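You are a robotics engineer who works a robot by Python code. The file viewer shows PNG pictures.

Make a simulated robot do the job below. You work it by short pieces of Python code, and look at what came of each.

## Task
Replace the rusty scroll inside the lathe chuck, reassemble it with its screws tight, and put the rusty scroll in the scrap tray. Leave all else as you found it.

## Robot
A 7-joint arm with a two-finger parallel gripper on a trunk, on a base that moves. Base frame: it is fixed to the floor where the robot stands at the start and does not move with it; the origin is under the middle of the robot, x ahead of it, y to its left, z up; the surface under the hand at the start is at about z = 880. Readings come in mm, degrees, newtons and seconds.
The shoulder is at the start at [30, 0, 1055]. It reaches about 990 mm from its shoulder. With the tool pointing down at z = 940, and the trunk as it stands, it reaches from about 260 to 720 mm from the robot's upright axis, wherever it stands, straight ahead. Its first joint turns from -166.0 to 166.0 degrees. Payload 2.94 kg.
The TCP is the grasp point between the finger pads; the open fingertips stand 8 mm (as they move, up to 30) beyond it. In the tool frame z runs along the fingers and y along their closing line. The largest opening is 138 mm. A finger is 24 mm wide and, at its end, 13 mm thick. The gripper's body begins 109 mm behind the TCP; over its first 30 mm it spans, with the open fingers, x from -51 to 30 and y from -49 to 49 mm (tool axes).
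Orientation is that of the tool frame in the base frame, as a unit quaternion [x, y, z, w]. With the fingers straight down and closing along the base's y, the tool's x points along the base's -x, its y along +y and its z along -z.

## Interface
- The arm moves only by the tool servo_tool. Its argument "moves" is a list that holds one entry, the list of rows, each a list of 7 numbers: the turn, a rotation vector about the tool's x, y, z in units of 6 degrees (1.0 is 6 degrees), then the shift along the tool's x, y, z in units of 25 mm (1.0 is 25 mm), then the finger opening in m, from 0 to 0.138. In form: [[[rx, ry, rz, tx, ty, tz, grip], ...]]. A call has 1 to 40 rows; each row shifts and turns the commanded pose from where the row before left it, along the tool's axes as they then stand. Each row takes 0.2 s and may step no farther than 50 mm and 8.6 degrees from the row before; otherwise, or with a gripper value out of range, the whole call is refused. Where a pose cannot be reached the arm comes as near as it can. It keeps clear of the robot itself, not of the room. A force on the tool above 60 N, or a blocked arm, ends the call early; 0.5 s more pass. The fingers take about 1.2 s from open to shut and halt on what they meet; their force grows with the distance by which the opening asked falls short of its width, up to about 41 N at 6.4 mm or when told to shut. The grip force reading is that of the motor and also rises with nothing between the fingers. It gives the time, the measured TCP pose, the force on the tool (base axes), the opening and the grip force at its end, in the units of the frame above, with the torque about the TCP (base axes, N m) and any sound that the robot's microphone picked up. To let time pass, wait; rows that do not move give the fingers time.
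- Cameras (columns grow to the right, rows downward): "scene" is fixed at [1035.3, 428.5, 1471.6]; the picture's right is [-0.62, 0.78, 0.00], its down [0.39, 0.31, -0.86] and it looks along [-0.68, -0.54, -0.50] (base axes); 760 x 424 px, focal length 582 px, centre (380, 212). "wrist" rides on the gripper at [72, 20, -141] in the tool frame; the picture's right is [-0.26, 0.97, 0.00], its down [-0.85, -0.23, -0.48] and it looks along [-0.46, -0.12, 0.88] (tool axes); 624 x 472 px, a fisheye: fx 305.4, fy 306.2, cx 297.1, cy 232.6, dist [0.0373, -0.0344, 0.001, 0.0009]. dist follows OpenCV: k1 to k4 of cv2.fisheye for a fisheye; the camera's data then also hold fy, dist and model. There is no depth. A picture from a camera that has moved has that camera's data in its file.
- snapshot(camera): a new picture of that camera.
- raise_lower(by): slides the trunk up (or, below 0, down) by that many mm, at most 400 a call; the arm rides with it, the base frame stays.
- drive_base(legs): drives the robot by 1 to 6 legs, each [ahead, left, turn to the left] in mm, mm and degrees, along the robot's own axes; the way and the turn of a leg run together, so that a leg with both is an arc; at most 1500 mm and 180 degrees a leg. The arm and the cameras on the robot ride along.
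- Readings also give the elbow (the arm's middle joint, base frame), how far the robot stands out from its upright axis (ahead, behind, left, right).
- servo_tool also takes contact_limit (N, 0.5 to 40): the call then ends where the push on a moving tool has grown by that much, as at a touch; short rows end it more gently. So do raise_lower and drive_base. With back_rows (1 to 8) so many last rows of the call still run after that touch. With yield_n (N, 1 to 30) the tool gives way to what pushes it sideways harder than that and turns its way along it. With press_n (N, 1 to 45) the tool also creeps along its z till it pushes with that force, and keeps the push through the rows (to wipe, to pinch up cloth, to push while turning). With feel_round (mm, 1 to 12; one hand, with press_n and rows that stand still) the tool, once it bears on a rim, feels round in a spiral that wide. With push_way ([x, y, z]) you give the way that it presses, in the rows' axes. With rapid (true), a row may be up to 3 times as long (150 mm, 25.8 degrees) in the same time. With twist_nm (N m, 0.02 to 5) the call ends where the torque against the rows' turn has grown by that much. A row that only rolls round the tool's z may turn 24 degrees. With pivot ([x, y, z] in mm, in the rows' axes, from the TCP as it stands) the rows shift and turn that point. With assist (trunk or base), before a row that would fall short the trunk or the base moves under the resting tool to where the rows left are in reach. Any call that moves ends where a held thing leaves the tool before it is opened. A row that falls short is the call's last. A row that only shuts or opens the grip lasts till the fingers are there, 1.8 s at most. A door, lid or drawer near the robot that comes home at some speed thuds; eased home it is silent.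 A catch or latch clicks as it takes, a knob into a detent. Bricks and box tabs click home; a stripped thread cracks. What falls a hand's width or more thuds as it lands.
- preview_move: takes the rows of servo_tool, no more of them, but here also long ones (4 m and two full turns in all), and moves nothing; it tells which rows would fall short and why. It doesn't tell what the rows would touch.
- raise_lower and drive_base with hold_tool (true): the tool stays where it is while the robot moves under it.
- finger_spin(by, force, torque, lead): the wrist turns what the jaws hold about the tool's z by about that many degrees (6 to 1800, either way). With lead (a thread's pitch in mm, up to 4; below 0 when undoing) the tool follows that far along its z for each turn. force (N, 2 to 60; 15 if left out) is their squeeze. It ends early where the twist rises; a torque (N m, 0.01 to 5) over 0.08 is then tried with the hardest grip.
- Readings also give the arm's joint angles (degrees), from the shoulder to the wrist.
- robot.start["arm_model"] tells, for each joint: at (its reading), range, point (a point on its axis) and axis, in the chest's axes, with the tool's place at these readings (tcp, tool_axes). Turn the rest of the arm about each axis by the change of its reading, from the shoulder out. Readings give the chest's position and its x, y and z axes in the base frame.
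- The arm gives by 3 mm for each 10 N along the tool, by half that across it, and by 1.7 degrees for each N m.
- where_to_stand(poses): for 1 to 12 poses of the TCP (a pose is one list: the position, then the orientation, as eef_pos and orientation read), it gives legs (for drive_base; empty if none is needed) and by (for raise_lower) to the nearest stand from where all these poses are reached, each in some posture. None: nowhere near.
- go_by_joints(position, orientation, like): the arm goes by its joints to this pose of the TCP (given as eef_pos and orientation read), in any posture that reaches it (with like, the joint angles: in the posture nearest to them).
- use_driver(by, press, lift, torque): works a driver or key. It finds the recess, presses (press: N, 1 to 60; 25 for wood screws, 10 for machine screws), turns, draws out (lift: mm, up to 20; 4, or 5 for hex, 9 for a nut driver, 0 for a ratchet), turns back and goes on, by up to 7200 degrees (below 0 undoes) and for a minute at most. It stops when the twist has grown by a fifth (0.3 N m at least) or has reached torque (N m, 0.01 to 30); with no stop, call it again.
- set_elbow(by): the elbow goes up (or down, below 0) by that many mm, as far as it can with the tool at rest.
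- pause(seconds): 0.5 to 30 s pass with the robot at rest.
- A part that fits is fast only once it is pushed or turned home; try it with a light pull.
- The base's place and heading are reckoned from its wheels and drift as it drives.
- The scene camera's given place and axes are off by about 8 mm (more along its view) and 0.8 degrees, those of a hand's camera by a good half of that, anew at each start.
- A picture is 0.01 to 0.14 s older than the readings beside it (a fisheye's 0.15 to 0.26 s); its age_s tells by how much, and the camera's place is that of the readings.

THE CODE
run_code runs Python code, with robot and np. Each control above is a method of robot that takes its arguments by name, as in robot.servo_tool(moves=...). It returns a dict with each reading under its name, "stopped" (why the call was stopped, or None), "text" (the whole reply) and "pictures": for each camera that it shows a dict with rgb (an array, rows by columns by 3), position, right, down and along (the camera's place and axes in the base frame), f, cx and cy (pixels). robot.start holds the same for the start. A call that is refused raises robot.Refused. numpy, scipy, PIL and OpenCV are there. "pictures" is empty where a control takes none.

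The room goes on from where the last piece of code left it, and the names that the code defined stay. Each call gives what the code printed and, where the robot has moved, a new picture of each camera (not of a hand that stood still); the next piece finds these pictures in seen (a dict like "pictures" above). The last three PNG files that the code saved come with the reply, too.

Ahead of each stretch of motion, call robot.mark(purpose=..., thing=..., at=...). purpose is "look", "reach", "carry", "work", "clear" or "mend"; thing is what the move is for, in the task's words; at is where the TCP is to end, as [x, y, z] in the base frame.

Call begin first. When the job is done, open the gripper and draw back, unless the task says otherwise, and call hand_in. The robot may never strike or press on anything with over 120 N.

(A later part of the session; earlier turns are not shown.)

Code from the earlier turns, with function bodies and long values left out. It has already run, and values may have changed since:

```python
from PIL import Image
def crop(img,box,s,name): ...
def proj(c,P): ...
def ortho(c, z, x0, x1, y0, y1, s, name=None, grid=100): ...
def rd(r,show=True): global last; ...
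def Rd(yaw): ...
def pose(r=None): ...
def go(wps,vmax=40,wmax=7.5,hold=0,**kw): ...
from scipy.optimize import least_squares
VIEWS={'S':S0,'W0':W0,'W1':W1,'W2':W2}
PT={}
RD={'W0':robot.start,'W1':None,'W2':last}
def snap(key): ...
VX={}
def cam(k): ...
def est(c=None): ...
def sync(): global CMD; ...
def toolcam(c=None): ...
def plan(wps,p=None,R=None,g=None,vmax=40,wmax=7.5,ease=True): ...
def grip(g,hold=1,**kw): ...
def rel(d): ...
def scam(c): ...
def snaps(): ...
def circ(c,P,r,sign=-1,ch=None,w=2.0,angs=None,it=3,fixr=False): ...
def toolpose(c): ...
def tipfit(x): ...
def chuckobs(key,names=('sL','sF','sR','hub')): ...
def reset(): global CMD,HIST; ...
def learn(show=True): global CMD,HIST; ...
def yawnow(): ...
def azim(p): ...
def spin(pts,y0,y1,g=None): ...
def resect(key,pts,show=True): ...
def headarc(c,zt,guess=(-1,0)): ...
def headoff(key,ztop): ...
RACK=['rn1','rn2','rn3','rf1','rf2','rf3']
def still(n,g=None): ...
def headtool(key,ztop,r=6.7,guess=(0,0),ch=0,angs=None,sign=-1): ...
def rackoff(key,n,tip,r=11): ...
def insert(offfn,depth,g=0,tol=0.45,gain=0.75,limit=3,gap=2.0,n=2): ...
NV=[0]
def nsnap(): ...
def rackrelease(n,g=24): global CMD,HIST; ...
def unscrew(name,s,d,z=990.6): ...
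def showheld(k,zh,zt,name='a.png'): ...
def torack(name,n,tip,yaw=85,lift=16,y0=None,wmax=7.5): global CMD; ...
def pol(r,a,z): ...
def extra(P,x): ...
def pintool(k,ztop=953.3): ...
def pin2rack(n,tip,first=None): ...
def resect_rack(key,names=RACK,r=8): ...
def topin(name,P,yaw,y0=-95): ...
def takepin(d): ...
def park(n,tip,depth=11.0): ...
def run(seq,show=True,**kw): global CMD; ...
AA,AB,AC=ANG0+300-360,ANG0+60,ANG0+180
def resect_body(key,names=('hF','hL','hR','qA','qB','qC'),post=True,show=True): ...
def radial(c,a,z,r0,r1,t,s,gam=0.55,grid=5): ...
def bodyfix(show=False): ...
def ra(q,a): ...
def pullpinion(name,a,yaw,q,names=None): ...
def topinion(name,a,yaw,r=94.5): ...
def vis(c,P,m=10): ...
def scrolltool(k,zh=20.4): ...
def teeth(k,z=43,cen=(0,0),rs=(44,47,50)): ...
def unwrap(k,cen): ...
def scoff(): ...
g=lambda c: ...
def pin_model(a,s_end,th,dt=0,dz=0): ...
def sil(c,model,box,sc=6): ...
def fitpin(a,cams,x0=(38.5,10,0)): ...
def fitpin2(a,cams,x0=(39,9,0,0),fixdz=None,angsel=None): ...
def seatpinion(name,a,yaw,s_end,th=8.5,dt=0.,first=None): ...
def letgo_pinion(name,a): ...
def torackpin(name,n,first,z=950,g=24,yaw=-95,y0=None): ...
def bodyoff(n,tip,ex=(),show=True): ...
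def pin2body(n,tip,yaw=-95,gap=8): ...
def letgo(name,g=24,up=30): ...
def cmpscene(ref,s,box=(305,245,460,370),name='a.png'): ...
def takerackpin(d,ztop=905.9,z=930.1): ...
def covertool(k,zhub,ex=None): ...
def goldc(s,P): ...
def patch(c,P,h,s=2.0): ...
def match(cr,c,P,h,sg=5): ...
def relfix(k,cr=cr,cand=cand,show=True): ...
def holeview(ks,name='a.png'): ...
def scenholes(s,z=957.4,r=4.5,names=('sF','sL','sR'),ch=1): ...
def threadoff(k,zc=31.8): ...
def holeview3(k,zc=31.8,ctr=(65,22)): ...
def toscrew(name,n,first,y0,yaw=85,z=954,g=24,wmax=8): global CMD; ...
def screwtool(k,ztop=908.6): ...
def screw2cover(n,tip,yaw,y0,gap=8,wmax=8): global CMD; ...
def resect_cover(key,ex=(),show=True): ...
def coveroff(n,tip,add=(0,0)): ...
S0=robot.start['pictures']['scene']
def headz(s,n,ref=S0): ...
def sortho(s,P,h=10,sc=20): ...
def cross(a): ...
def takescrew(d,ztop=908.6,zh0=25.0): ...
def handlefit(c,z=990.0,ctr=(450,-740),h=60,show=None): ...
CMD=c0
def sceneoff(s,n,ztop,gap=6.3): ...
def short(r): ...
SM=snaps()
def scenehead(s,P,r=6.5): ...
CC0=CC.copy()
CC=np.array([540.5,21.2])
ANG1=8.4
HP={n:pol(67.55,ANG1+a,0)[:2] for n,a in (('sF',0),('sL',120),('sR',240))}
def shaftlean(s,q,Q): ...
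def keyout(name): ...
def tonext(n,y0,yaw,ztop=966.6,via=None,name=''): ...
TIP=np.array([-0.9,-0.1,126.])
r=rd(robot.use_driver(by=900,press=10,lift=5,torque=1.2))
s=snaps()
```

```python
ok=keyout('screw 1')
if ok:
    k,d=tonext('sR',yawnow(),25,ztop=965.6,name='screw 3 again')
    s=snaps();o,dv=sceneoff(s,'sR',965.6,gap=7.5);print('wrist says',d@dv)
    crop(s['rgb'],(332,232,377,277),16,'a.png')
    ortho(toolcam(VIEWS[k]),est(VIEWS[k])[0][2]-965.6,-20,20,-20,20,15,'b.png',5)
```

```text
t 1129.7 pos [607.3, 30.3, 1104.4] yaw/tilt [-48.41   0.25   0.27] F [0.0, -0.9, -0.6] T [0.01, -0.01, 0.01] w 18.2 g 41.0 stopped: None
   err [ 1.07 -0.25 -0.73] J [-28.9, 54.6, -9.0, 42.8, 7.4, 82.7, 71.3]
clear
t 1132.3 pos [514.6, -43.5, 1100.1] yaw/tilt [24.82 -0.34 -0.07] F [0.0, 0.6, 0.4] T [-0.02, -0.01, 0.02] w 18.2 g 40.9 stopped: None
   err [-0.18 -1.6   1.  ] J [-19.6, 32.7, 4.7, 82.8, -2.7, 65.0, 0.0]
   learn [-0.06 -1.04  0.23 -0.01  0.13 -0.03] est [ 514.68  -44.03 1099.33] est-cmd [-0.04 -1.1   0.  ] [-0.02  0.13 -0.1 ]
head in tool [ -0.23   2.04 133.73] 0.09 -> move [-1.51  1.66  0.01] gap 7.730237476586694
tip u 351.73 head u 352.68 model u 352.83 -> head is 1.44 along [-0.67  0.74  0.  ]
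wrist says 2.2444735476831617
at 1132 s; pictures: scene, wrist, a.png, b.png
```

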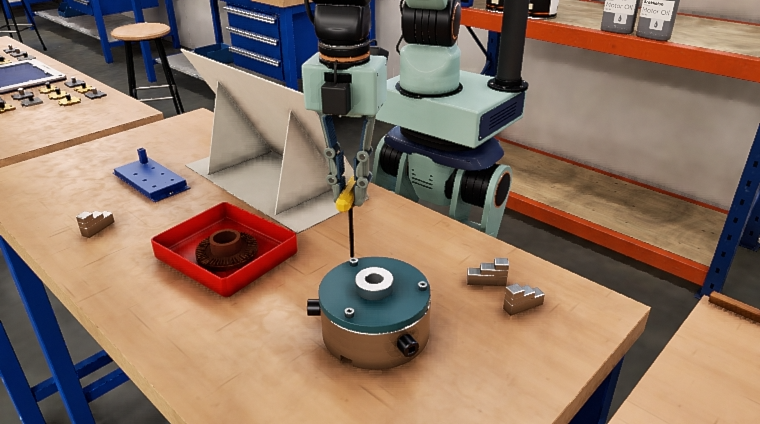

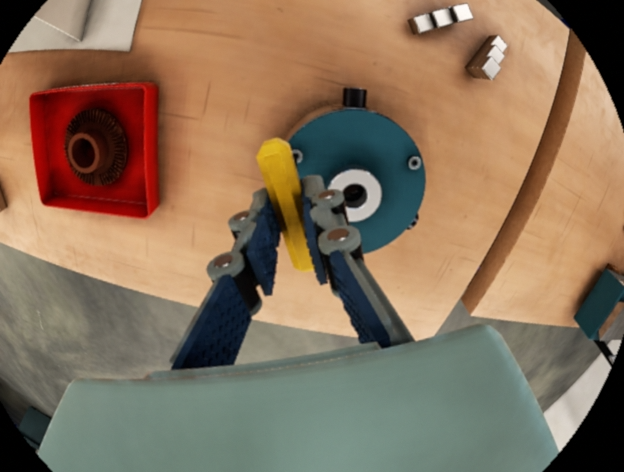

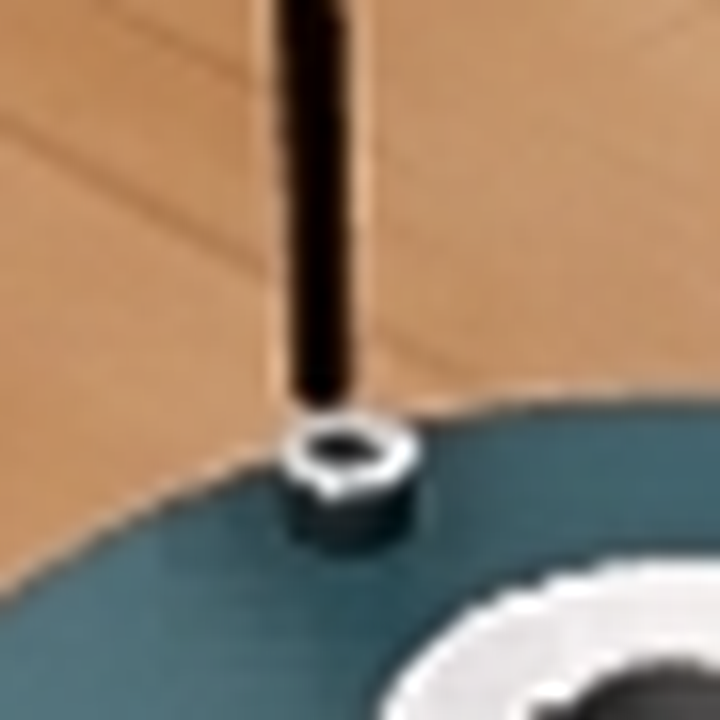

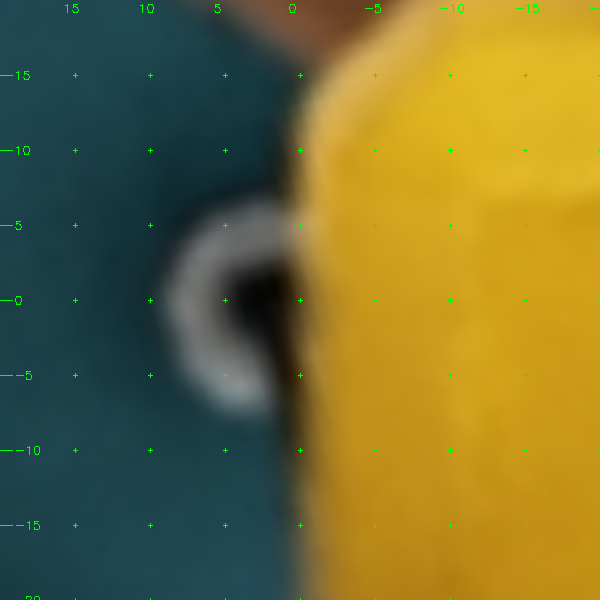

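```python
TIP=np.array([-0.8,0.3,126.]);d=headoff(k,965.6)
r=go([(rel([0.75*d[0],0.75*d[1],-1.0]),None,0)],hold=2)
k=nsnap();d=headoff(k,965.6);s=snaps();o,dv=sceneoff(s,'sR',965.6);print('wrist says',d@dv)
if np.hypot(*d[:2])<1.1 and abs(o)<1.1:
    robot.mark(purpose='mend',thing='screw 3, tighten it again',at=[515.6,-41.6,1087])
    r=rd(robot.use_driver(by=900,press=10,lift=5,torque=1.2));short(r)
    CMD[2]=0.;reset();k=nsnap();print(CMD[0],yawnow())
s=snaps();cmpscene(SM,s,box=(300,245,455,375),name='b.png')
```

```text
head in tool [ -0.23   2.04 133.73] 0.09 -> move [-1.25  1.34  0.01] gap 7.730237476586694
t 1133.0 pos [514.9, -41.6, 1097.5] yaw/tilt [24.82 -0.34 -0.07] F [0.1, 0.3, -0.1] T [0.0, 0.01, 0.0] w 18.2 g 40.9 stopped: None
   err [ 1.12  0.33 -0.83] J [-19.9, 32.6, 4.7, 83.0, -2.7, 64.8, 0.3]
head in tool [ -0.26  -0.37 131.7 ] 0.09 -> move [-0.21 -0.84  0.  ] gap 5.7036656763756355
tip u 353.13 head u 352.78 model u 352.85 -> head is -0.54 along [-0.67  0.74  0.  ]
wrist says -0.47638775986949755
t 1152.5 pos [514.4, -41.0, 1087.8] yaw/tilt [-41.22  -0.44  -0.2 ] F [-0.2, -0.8, 2.4] T [-0.08, 0.07, 0.03] w 18.2 g 40.4 stopped: the grip bears no more twist
['time: 1152.5', 'contact_force: [-0.2, -0.8, 2.4]', 'ft_torque: [-0.08, 0.07, 0.03]', 'width: 18.2', 'grip_force: 40.4', 'joint angles: [-29.3, 33.8, -9.2, 83.1, 5.6, 64.1, 60.6]', 'turned: 19.0', 'stopped: the grip bears no more twist']
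[ 514.71  -40.62 1087.87] -41.288797104364946
at 1153 s; pictures: scene, wrist, b.png
```

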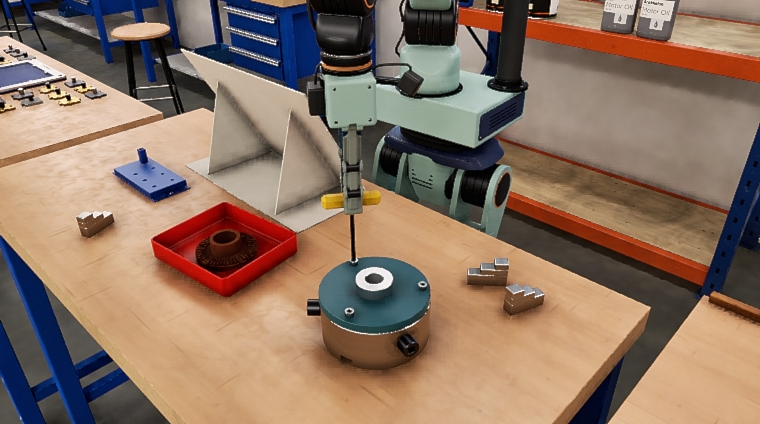

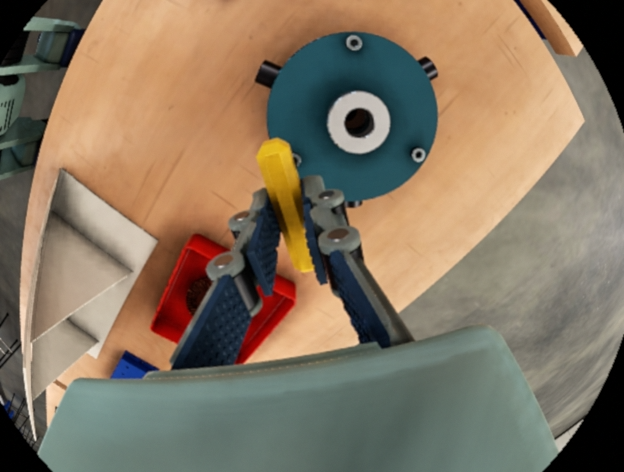

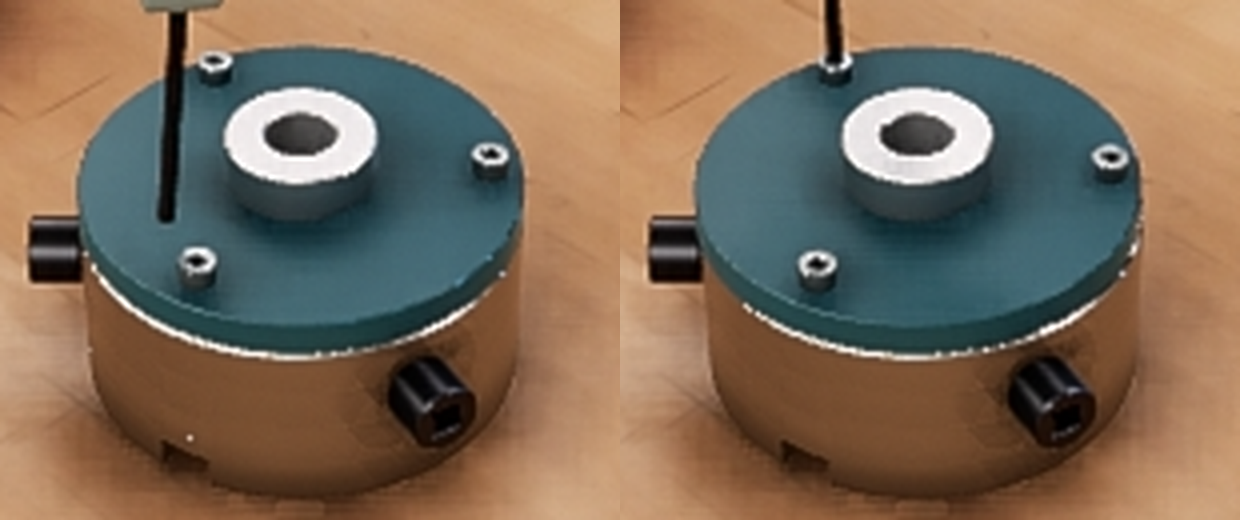

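```python
def headtri(keys,n,P):
    obs=[]
    for kk in keys:
        c=cam(kk);uv=proj(c,P)[0]
        if not vis(c,P,12) or (200<uv[0]<372 and uv[1]>128): continue
        Q,rr,e=circ(c,P,6.6,ch=2,w=2.5);Q,rr,e=circ(c,Q,rr,ch=2,w=1.3)
        v=np.array(c['position'])[:2]-P[:2];a0=np.degrees(np.arctan2(v[1],v[0]))
        Q,rr,e=circ(c,Q,6.6,ch=2,w=1.5,angs=a0+np.arange(60,301,6),fixr=True)
        if e<0.35: obs.append((kk,c,proj(c,Q)[0]))
    f=least_squares(lambda x:np.concatenate([proj(c,x)[0]-uv for _,c,uv in obs]),P,loss='soft_l1',f_scale=0.3)
    print(n,[o[0] for o in obs],f.x.round(2),'rms px',np.std(f.fun).round(2));return f.x
late=['V%d'%i for i in range(166,NV[0]+1)];good=[]
CCk=CC.copy();CC=np.array([541.1,20.6])
for kk in late:
    try: resect_cover(kk,show=False);good.append(kk)
    except Exception as e: pass
print([(kk,round(RD[kk]['time'])) for kk in good])
headtri(good,'sL',PT['sL'].copy());headtri(good,'sR',PT['sR'].copy());headtri([kk for kk in good if RD[kk]['time']>1120],'sF',PT['sF'].copy())
# the same measure on the pictures from before the screws were first undone
CC=CC0.copy();vx_={kk:VX.get(kk) for kk in ('W0','W1','W9','Wa','Wb')};old=[]
for kk in ('W0','W9','Wa','Wb'):
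    try: resect_cover(kk,show=False);old.append(kk)
    except Exception as e: pass
headtri(old,'sL before',np.array([493.4,79.9,965.5]))
CC=CCk
```

```text
[('V166', 1040), ('V167', 1040), ('V169', 1115), ('V170', 1128), ('V171', 1132), ('V173', 1152)]
sL ['V169', 'V170', 'V171', 'V173'] [498.71  74.49 966.64] rms px 0.28
sR ['V166', 'V167', 'V169', 'V170'] [514.89 -41.33 964.78] rms px 0.22
sF ['V173'] [607.94  31.01 965.76] rms px 0.0
sL before ['W9', 'Wa', 'Wb'] [493.27  79.7  966.61] rms px 0.08
at 1153 s; pictures: none, as the robot has not moved
```

```python
ok=keyout('screw 3')
HOLD=np.array([450.4,-739.7,928.5])
def holdoff(show=True):
    k=nsnap();c=resect_rack(k,[n for n in RACK],r=7);q,Q=toolpose(c);d=HOLD-(q+Q.apply(TIP));print('holder - tip',d,'true-cmd',q-CMD[0]);return d
if ok:
    robot.mark(purpose='carry',thing='hex key back into its holder',at=[450.4,-739.2,1006])
    tgt=HOLD+[0,0,10]-Rd(-95).apply(TIP);y0=yawnow()
    wp=spin([(518,-70,1120),(535,-260,1125),(505,-540,1118),(458,-715,1098)],y0,-95,0)+[(tgt+[0.5,3,14],Rd(-95),0),(tgt,Rd(-95),0)]
    r=go(wp,hold=2);learn();d=holdoff()
    s=snaps();crop(s['rgb'],(115,115,170,175),12,'a.png');cmpscene(S0,s,box=(300,245,455,375),name='b.png')
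```

```text
t 1153.7 pos [517.0, -42.3, 1104.5] yaw/tilt [-41.33  -0.25  -0.03] F [0.4, -0.9, -0.1] T [0.0, -0.02, 0.0] w 18.2 g 40.7 stopped: None
   err [ 2.15 -1.75 -0.37] J [-29.3, 32.6, -9.3, 82.1, 5.5, 65.9, 60.6]
clear
t 1158.2 pos [450.3, -740.7, 1062.1] yaw/tilt [-94.78   0.4   -0.1 ] F [-1.1, -0.1, -0.2] T [0.0, -0.03, -0.03] w 18.2 g 41.0 stopped: None
   err [ 0.13 -1.82 -2.4 ] J [36.6, 54.5, -25.1, 53.3, 21.2, 75.6, 37.8]
   learn [ 0.31 -1.01 -1.2   0.05 -0.2   0.04] est [ 450.24 -740.88 1062.91] est-cmd [-0.25 -0.99 -0.39] [-0.12 -0.18  0.11]
V174 VX [ 0.63  0.6  -1.65  0.07 -0.08  0.01] ['rn1', 'rn2', 'rn3', 'rf1', 'rf2', 'rf3'] rms px 0.1
holder - tip [-1.72  1.26 -7.43] true-cmd [ 0.42 -0.3  -1.38]
at 1158 s; pictures: scene, wrist, a.png, b.png
```

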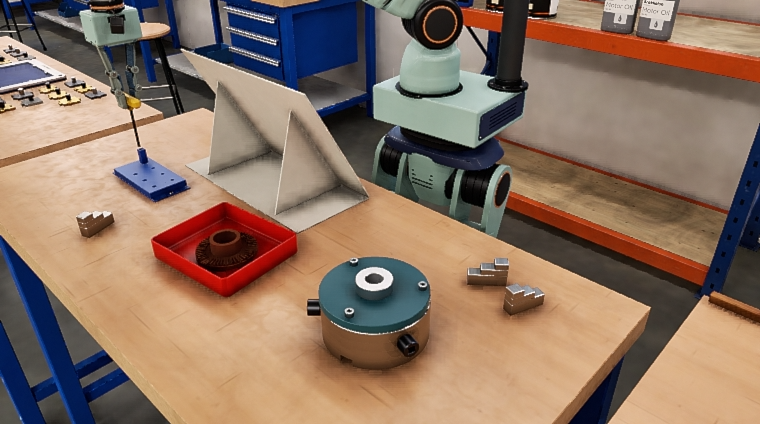

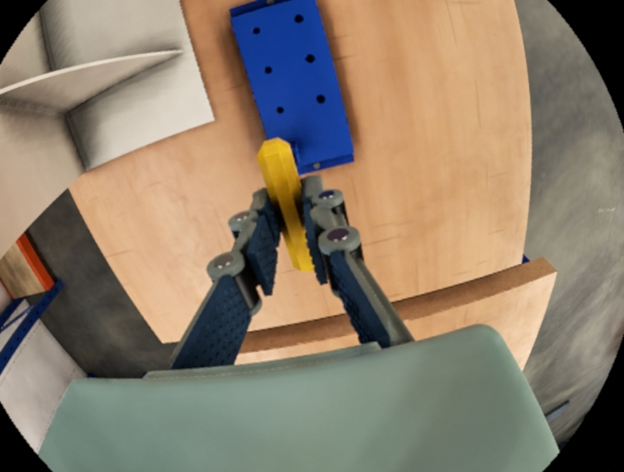

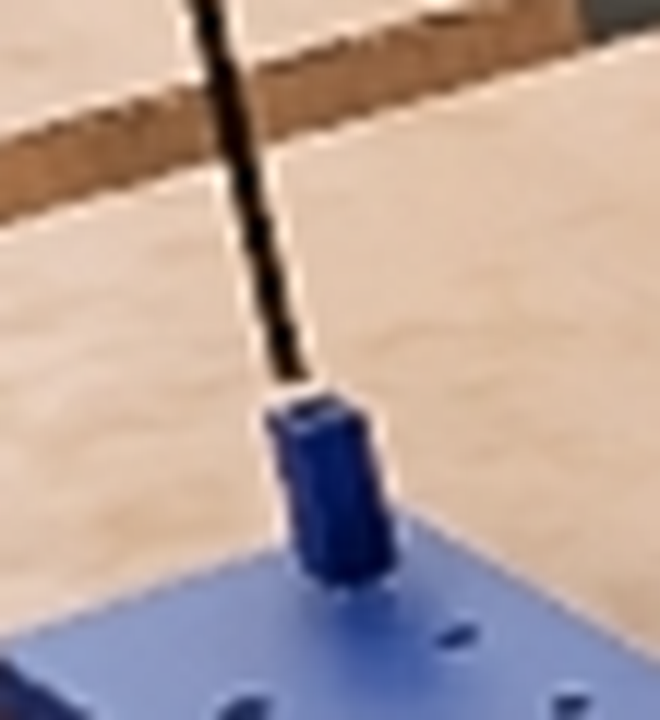

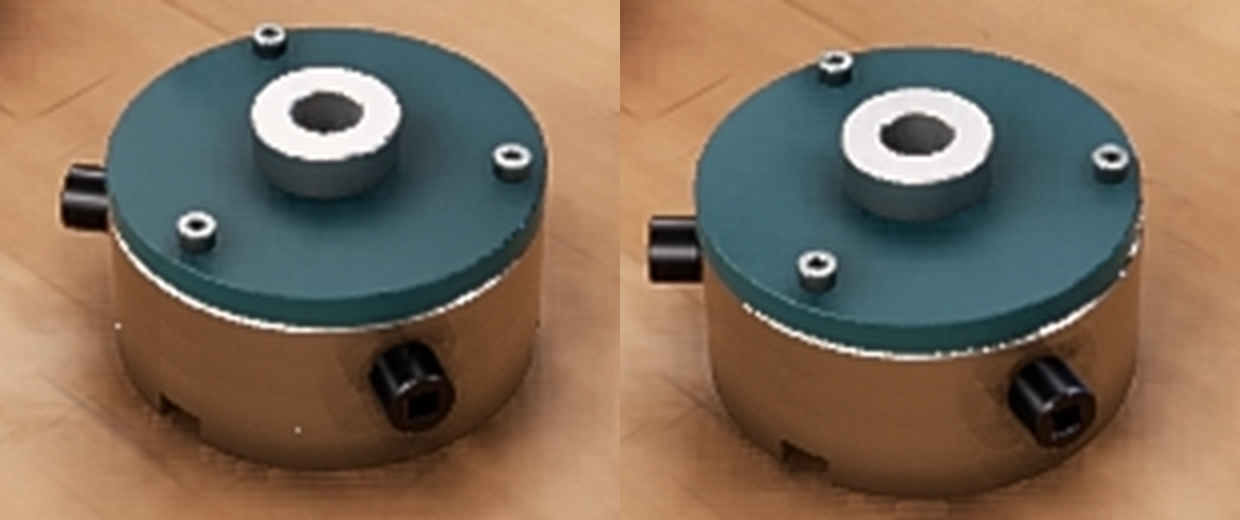

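```python
r=insert(holdoff,depth=50,tol=0.45,n=2,gain=0.75,gap=2.0,limit=3)
d=holdoff();print('depth',d[2])
if d[2]<6:
    r=rd(robot.servo_tool(moves=still(3,0),press_n=6,feel_round=3));CMD[0],CMD[1]=pose();short(r)
    d=holdoff();print('depth',d[2])
```

```text
V175 VX [ 0.62  0.6  -1.64  0.07 -0.08  0.01] ['rn1', 'rn2', 'rn3', 'rf1', 'rf2', 'rf3'] rms px 0.1
holder - tip [-1.71  1.27 -7.44] true-cmd [ 0.42 -0.3  -1.37]
V176 VX [ 0.25 -0.22  0.24 -0.03 -0.04 -0.06] ['rn1', 'rn2', 'rn3', 'rf1', 'rf2', 'rf3'] rms px 0.08
holder - tip [-0.61  0.23 -4.4 ] true-cmd [ 1.54 -0.58 -1.13]
V177 VX [ 0.49 -0.41  0.59 -0.06 -0.08 -0.01] ['rn1', 'rn2', 'rn3', 'rf1', 'rf2', 'rf3'] rms px 0.1
holder - tip [ 0.53 -0.38 -1.96] true-cmd [ 0.62 -0.23 -1.18]
t 1162.8 pos [448.2, -738.8, 1009.3] yaw/tilt [-94.94   0.01   0.16] F [-1.8, -0.2, -0.6] T [-0.06, 0.01, 0.02] w 18.2 g 40.3 stopped: stopped in row 14: the force on the tool changed by as much as was asked; the commanded pose now lies on the row's line, as far along as the tool got
V178 VX [ 0.23  0.02 -0.61 -0.01 -0.03 -0.  ] ['rn1', 'rn2', 'rn3', 'rf1', 'rf2', 'rf3'] rms px 0.09
holder - tip [ 0.43 -0.49 45.01] true-cmd [1.42 0.1  0.19]
depth 45.012761228139084
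at 1163 s; pictures: scene, wrist
```

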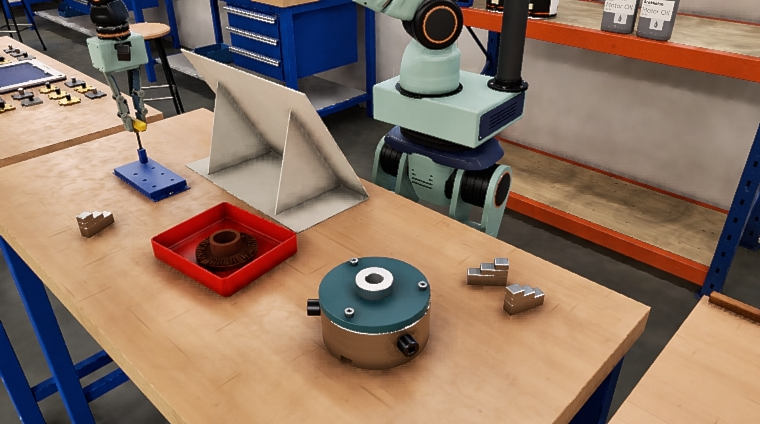

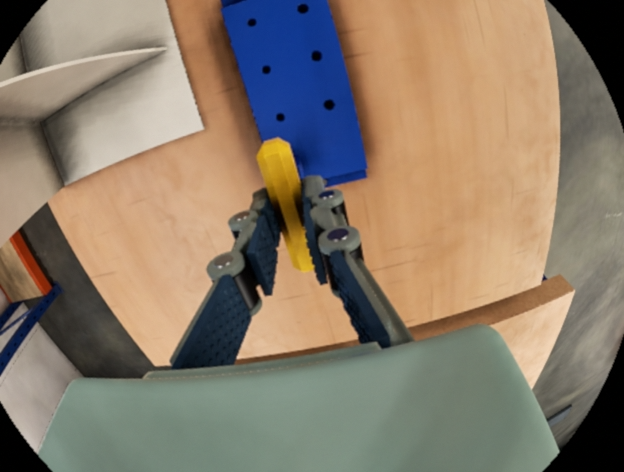

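```python
CMD[2]=0.
r=run(plan([(rel([-0.2,0,-5]),None,0)],vmax=1.7,ease=False),contact_limit=5)
d=holdoff();print('depth',d[2])
reset();robot.mark(purpose='clear',thing='hex key',at=[470,-690,1120])
r=grip(24,hold=1)
r=go([(rel([0,0,45]),None,24)],vmax=10,hold=1)
k=nsnap();c=resect_rack(k,r=7);im,mid,ang=handlefit(c,z=993);Image.fromarray(im).save('a.png')
```

```text
t 1164.1 pos [448.2, -738.9, 1008.9] yaw/tilt [-94.94   0.01   0.32] F [0.2, -0.2, -0.6] T [-0.02, 0.0, -0.02] w 18.2 g 40.3 stopped: stopped in row 3: the force on the tool changed by as much as was asked; the commanded pose now lies on the row's line, as far along as the tool got
V179 VX [ 0.27 -0.01 -0.5  -0.01 -0.03  0.01] ['rn1', 'rn2', 'rn3', 'rf1', 'rf2', 'rf3'] rms px 0.1
holder - tip [ 0.4  -0.45 45.35] true-cmd [1.36 0.11 0.26]
depth 45.34575716002507
t 1164.8 pos [448.2, -738.9, 1008.9] yaw/tilt [-94.94   0.01   0.32] F [0.2, 0.5, 0.2] T [-0.03, -0.01, -0.01] w 23.3 g 0.2 stopped: None
   err [-0.44 -0.18 -0.34] J [36.5, 57.4, -24.1, 56.7, 21.7, 69.9, 37.1]
t 1166.3 pos [449.5, -738.5, 1053.8] yaw/tilt [-94.94   0.17   0.15] F [0.7, 0.4, 0.1] T [-0.02, 0.0, 0.0] w 23.3 g 0.1 stopped: None
   err [ 0.86  0.22 -0.44] J [36.6, 54.9, -24.6, 53.9, 20.9, 75.0, 38.0]
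V180 VX [ 0.29  0.25 -2.48  0.03 -0.04  0.02] ['rn1', 'rn2', 'rn3', 'rf1', 'rf2', 'rf3'] rms px 0.09
mid [ 449.   -740.65] dir 84.2 len 84.4 wid 16.5
at 1166 s; pictures: scene, wrist, a.png
```

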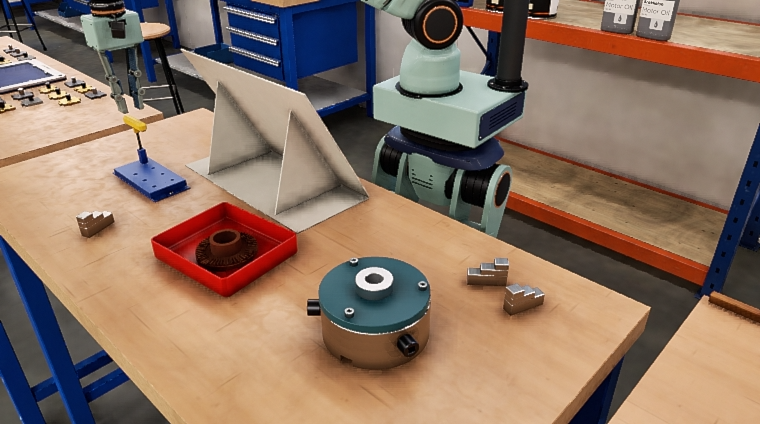

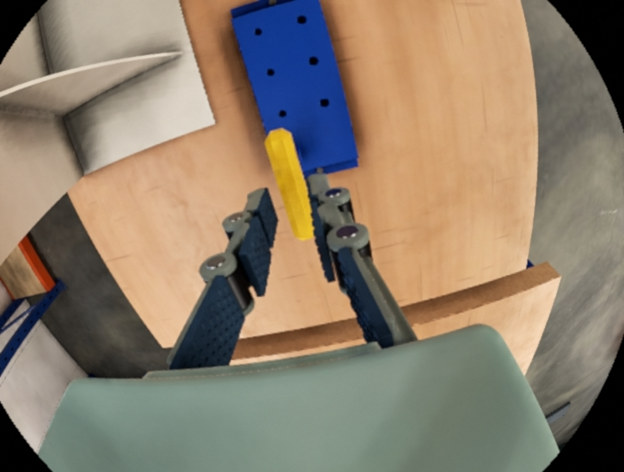

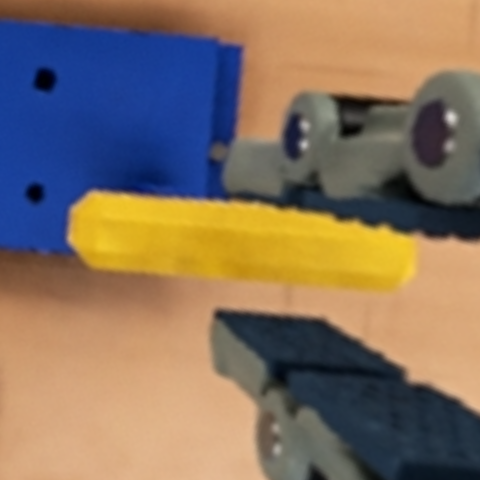

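```python
robot.mark(purpose='clear',thing='hand, clear of the bench',at=[515,-560,1170])
r=go([(rel([8,15,50]),None,80),((515,-560,1170),None,80)],hold=2)
s=snaps();k=nsnap()
box=(60,95,570,385)
A_=Image.fromarray(S0['rgb']).crop(box).resize((1020,580),Image.LANCZOS);B_=Image.fromarray(s['rgb']).crop(box).resize((1020,580),Image.LANCZOS)
Image.fromarray(np.vstack([np.array(A_),np.array(B_)])).save('a.png')
ortho(cam(k),900,430,650,-430,-200,3.5,'b.png',0)
```

```text
t 1168.3 pos [514.9, -558.4, 1169.2] yaw/tilt [-94.94   0.08   0.08] F [0.3, 0.2, -0.4] T [0.03, 0.0, -0.01] w 79.8 g 0.0 stopped: None
   err [-0.1  1.6 -0.8] J [16.3, 38.1, -25.8, 65.0, 16.0, 80.2, 55.1]
at 1168 s; pictures: scene, wrist, a.png, b.png
```

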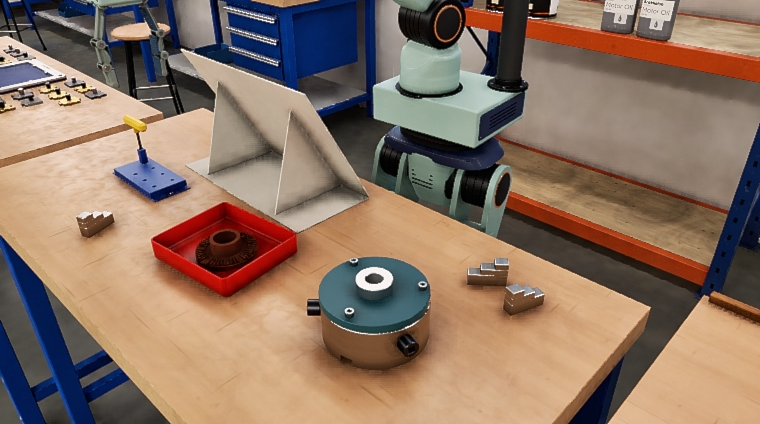

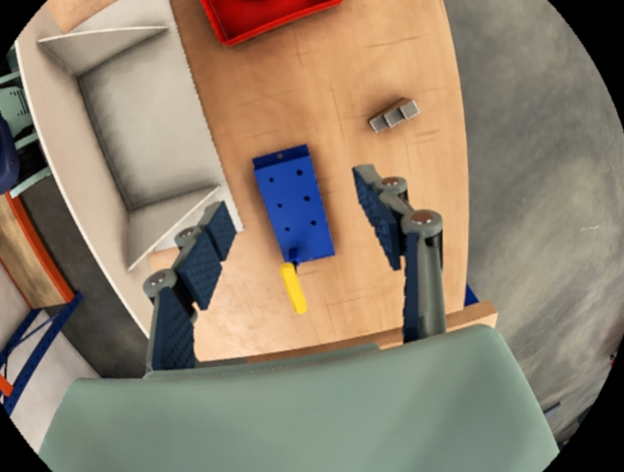

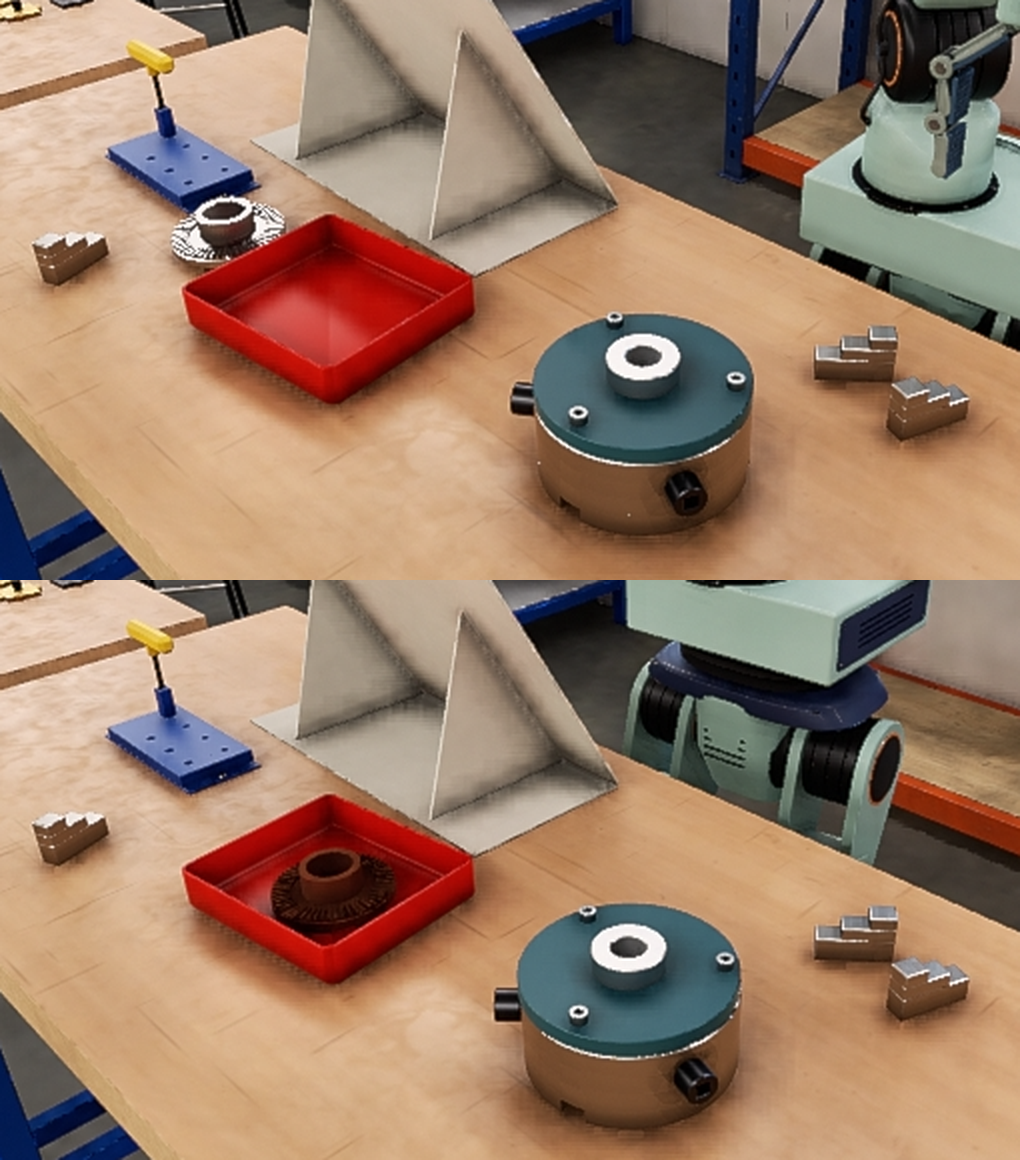

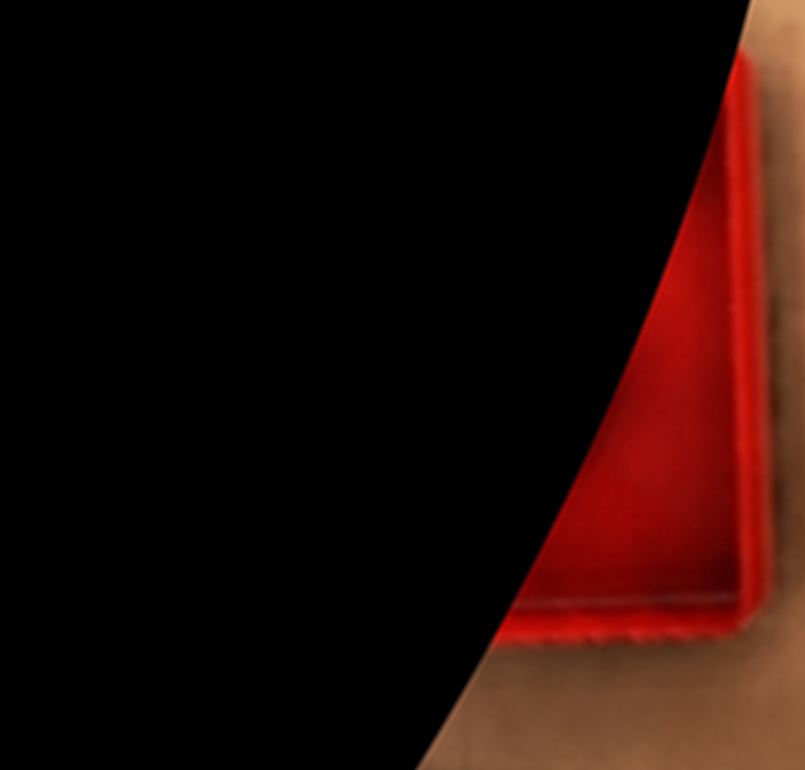

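```python
CC=np.array([540.5,21.2]);rows=[]
for kk,a in (('V166',ANG1-60),('V169',ANG1-60),('V170',ANG1+60),('V171',ANG1+180)):
    rows.append(radial(cam(kk),a,918,70,115,18,9)[:324,:405])
CC=CC0.copy();old=[radial(cam('V20'),a,918,70,115,18,9)[:324,:405] for a in (AB,AC)];CC=np.array([540.5,21.2])
Image.fromarray(np.vstack([np.hstack(rows[:3]),np.hstack([rows[3]]+old)])).save('a.png')
```

```text
at 1168 s; pictures: a.png
```

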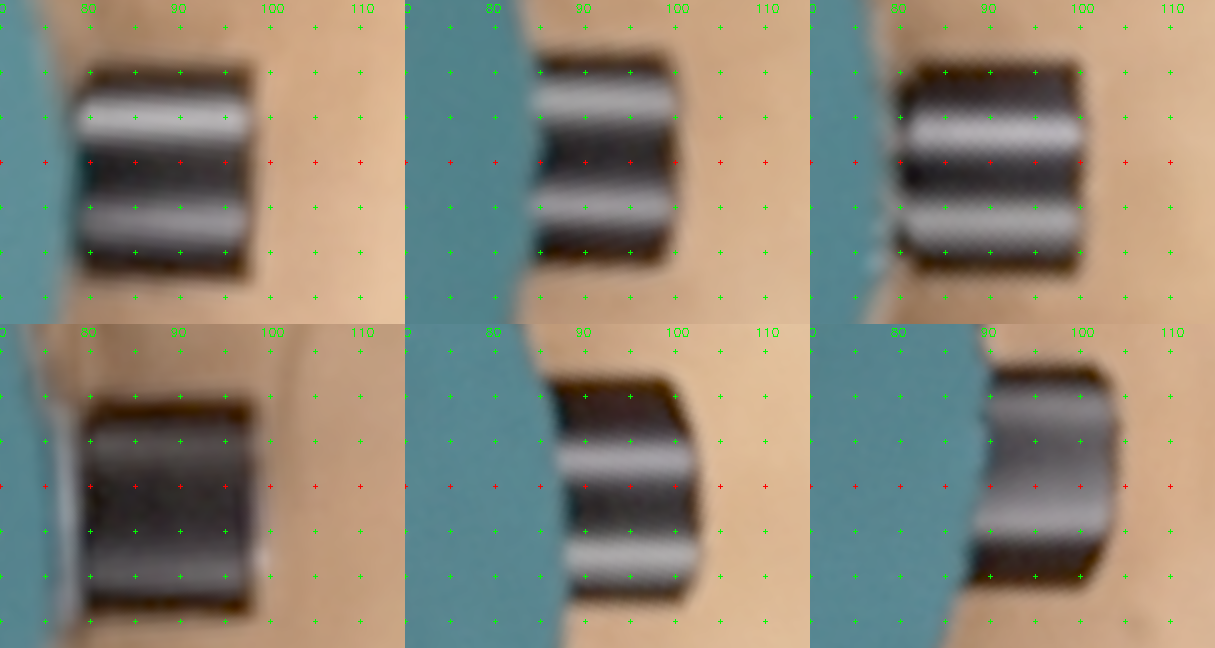

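Request:
hand_in()

```text
Handed in.
```

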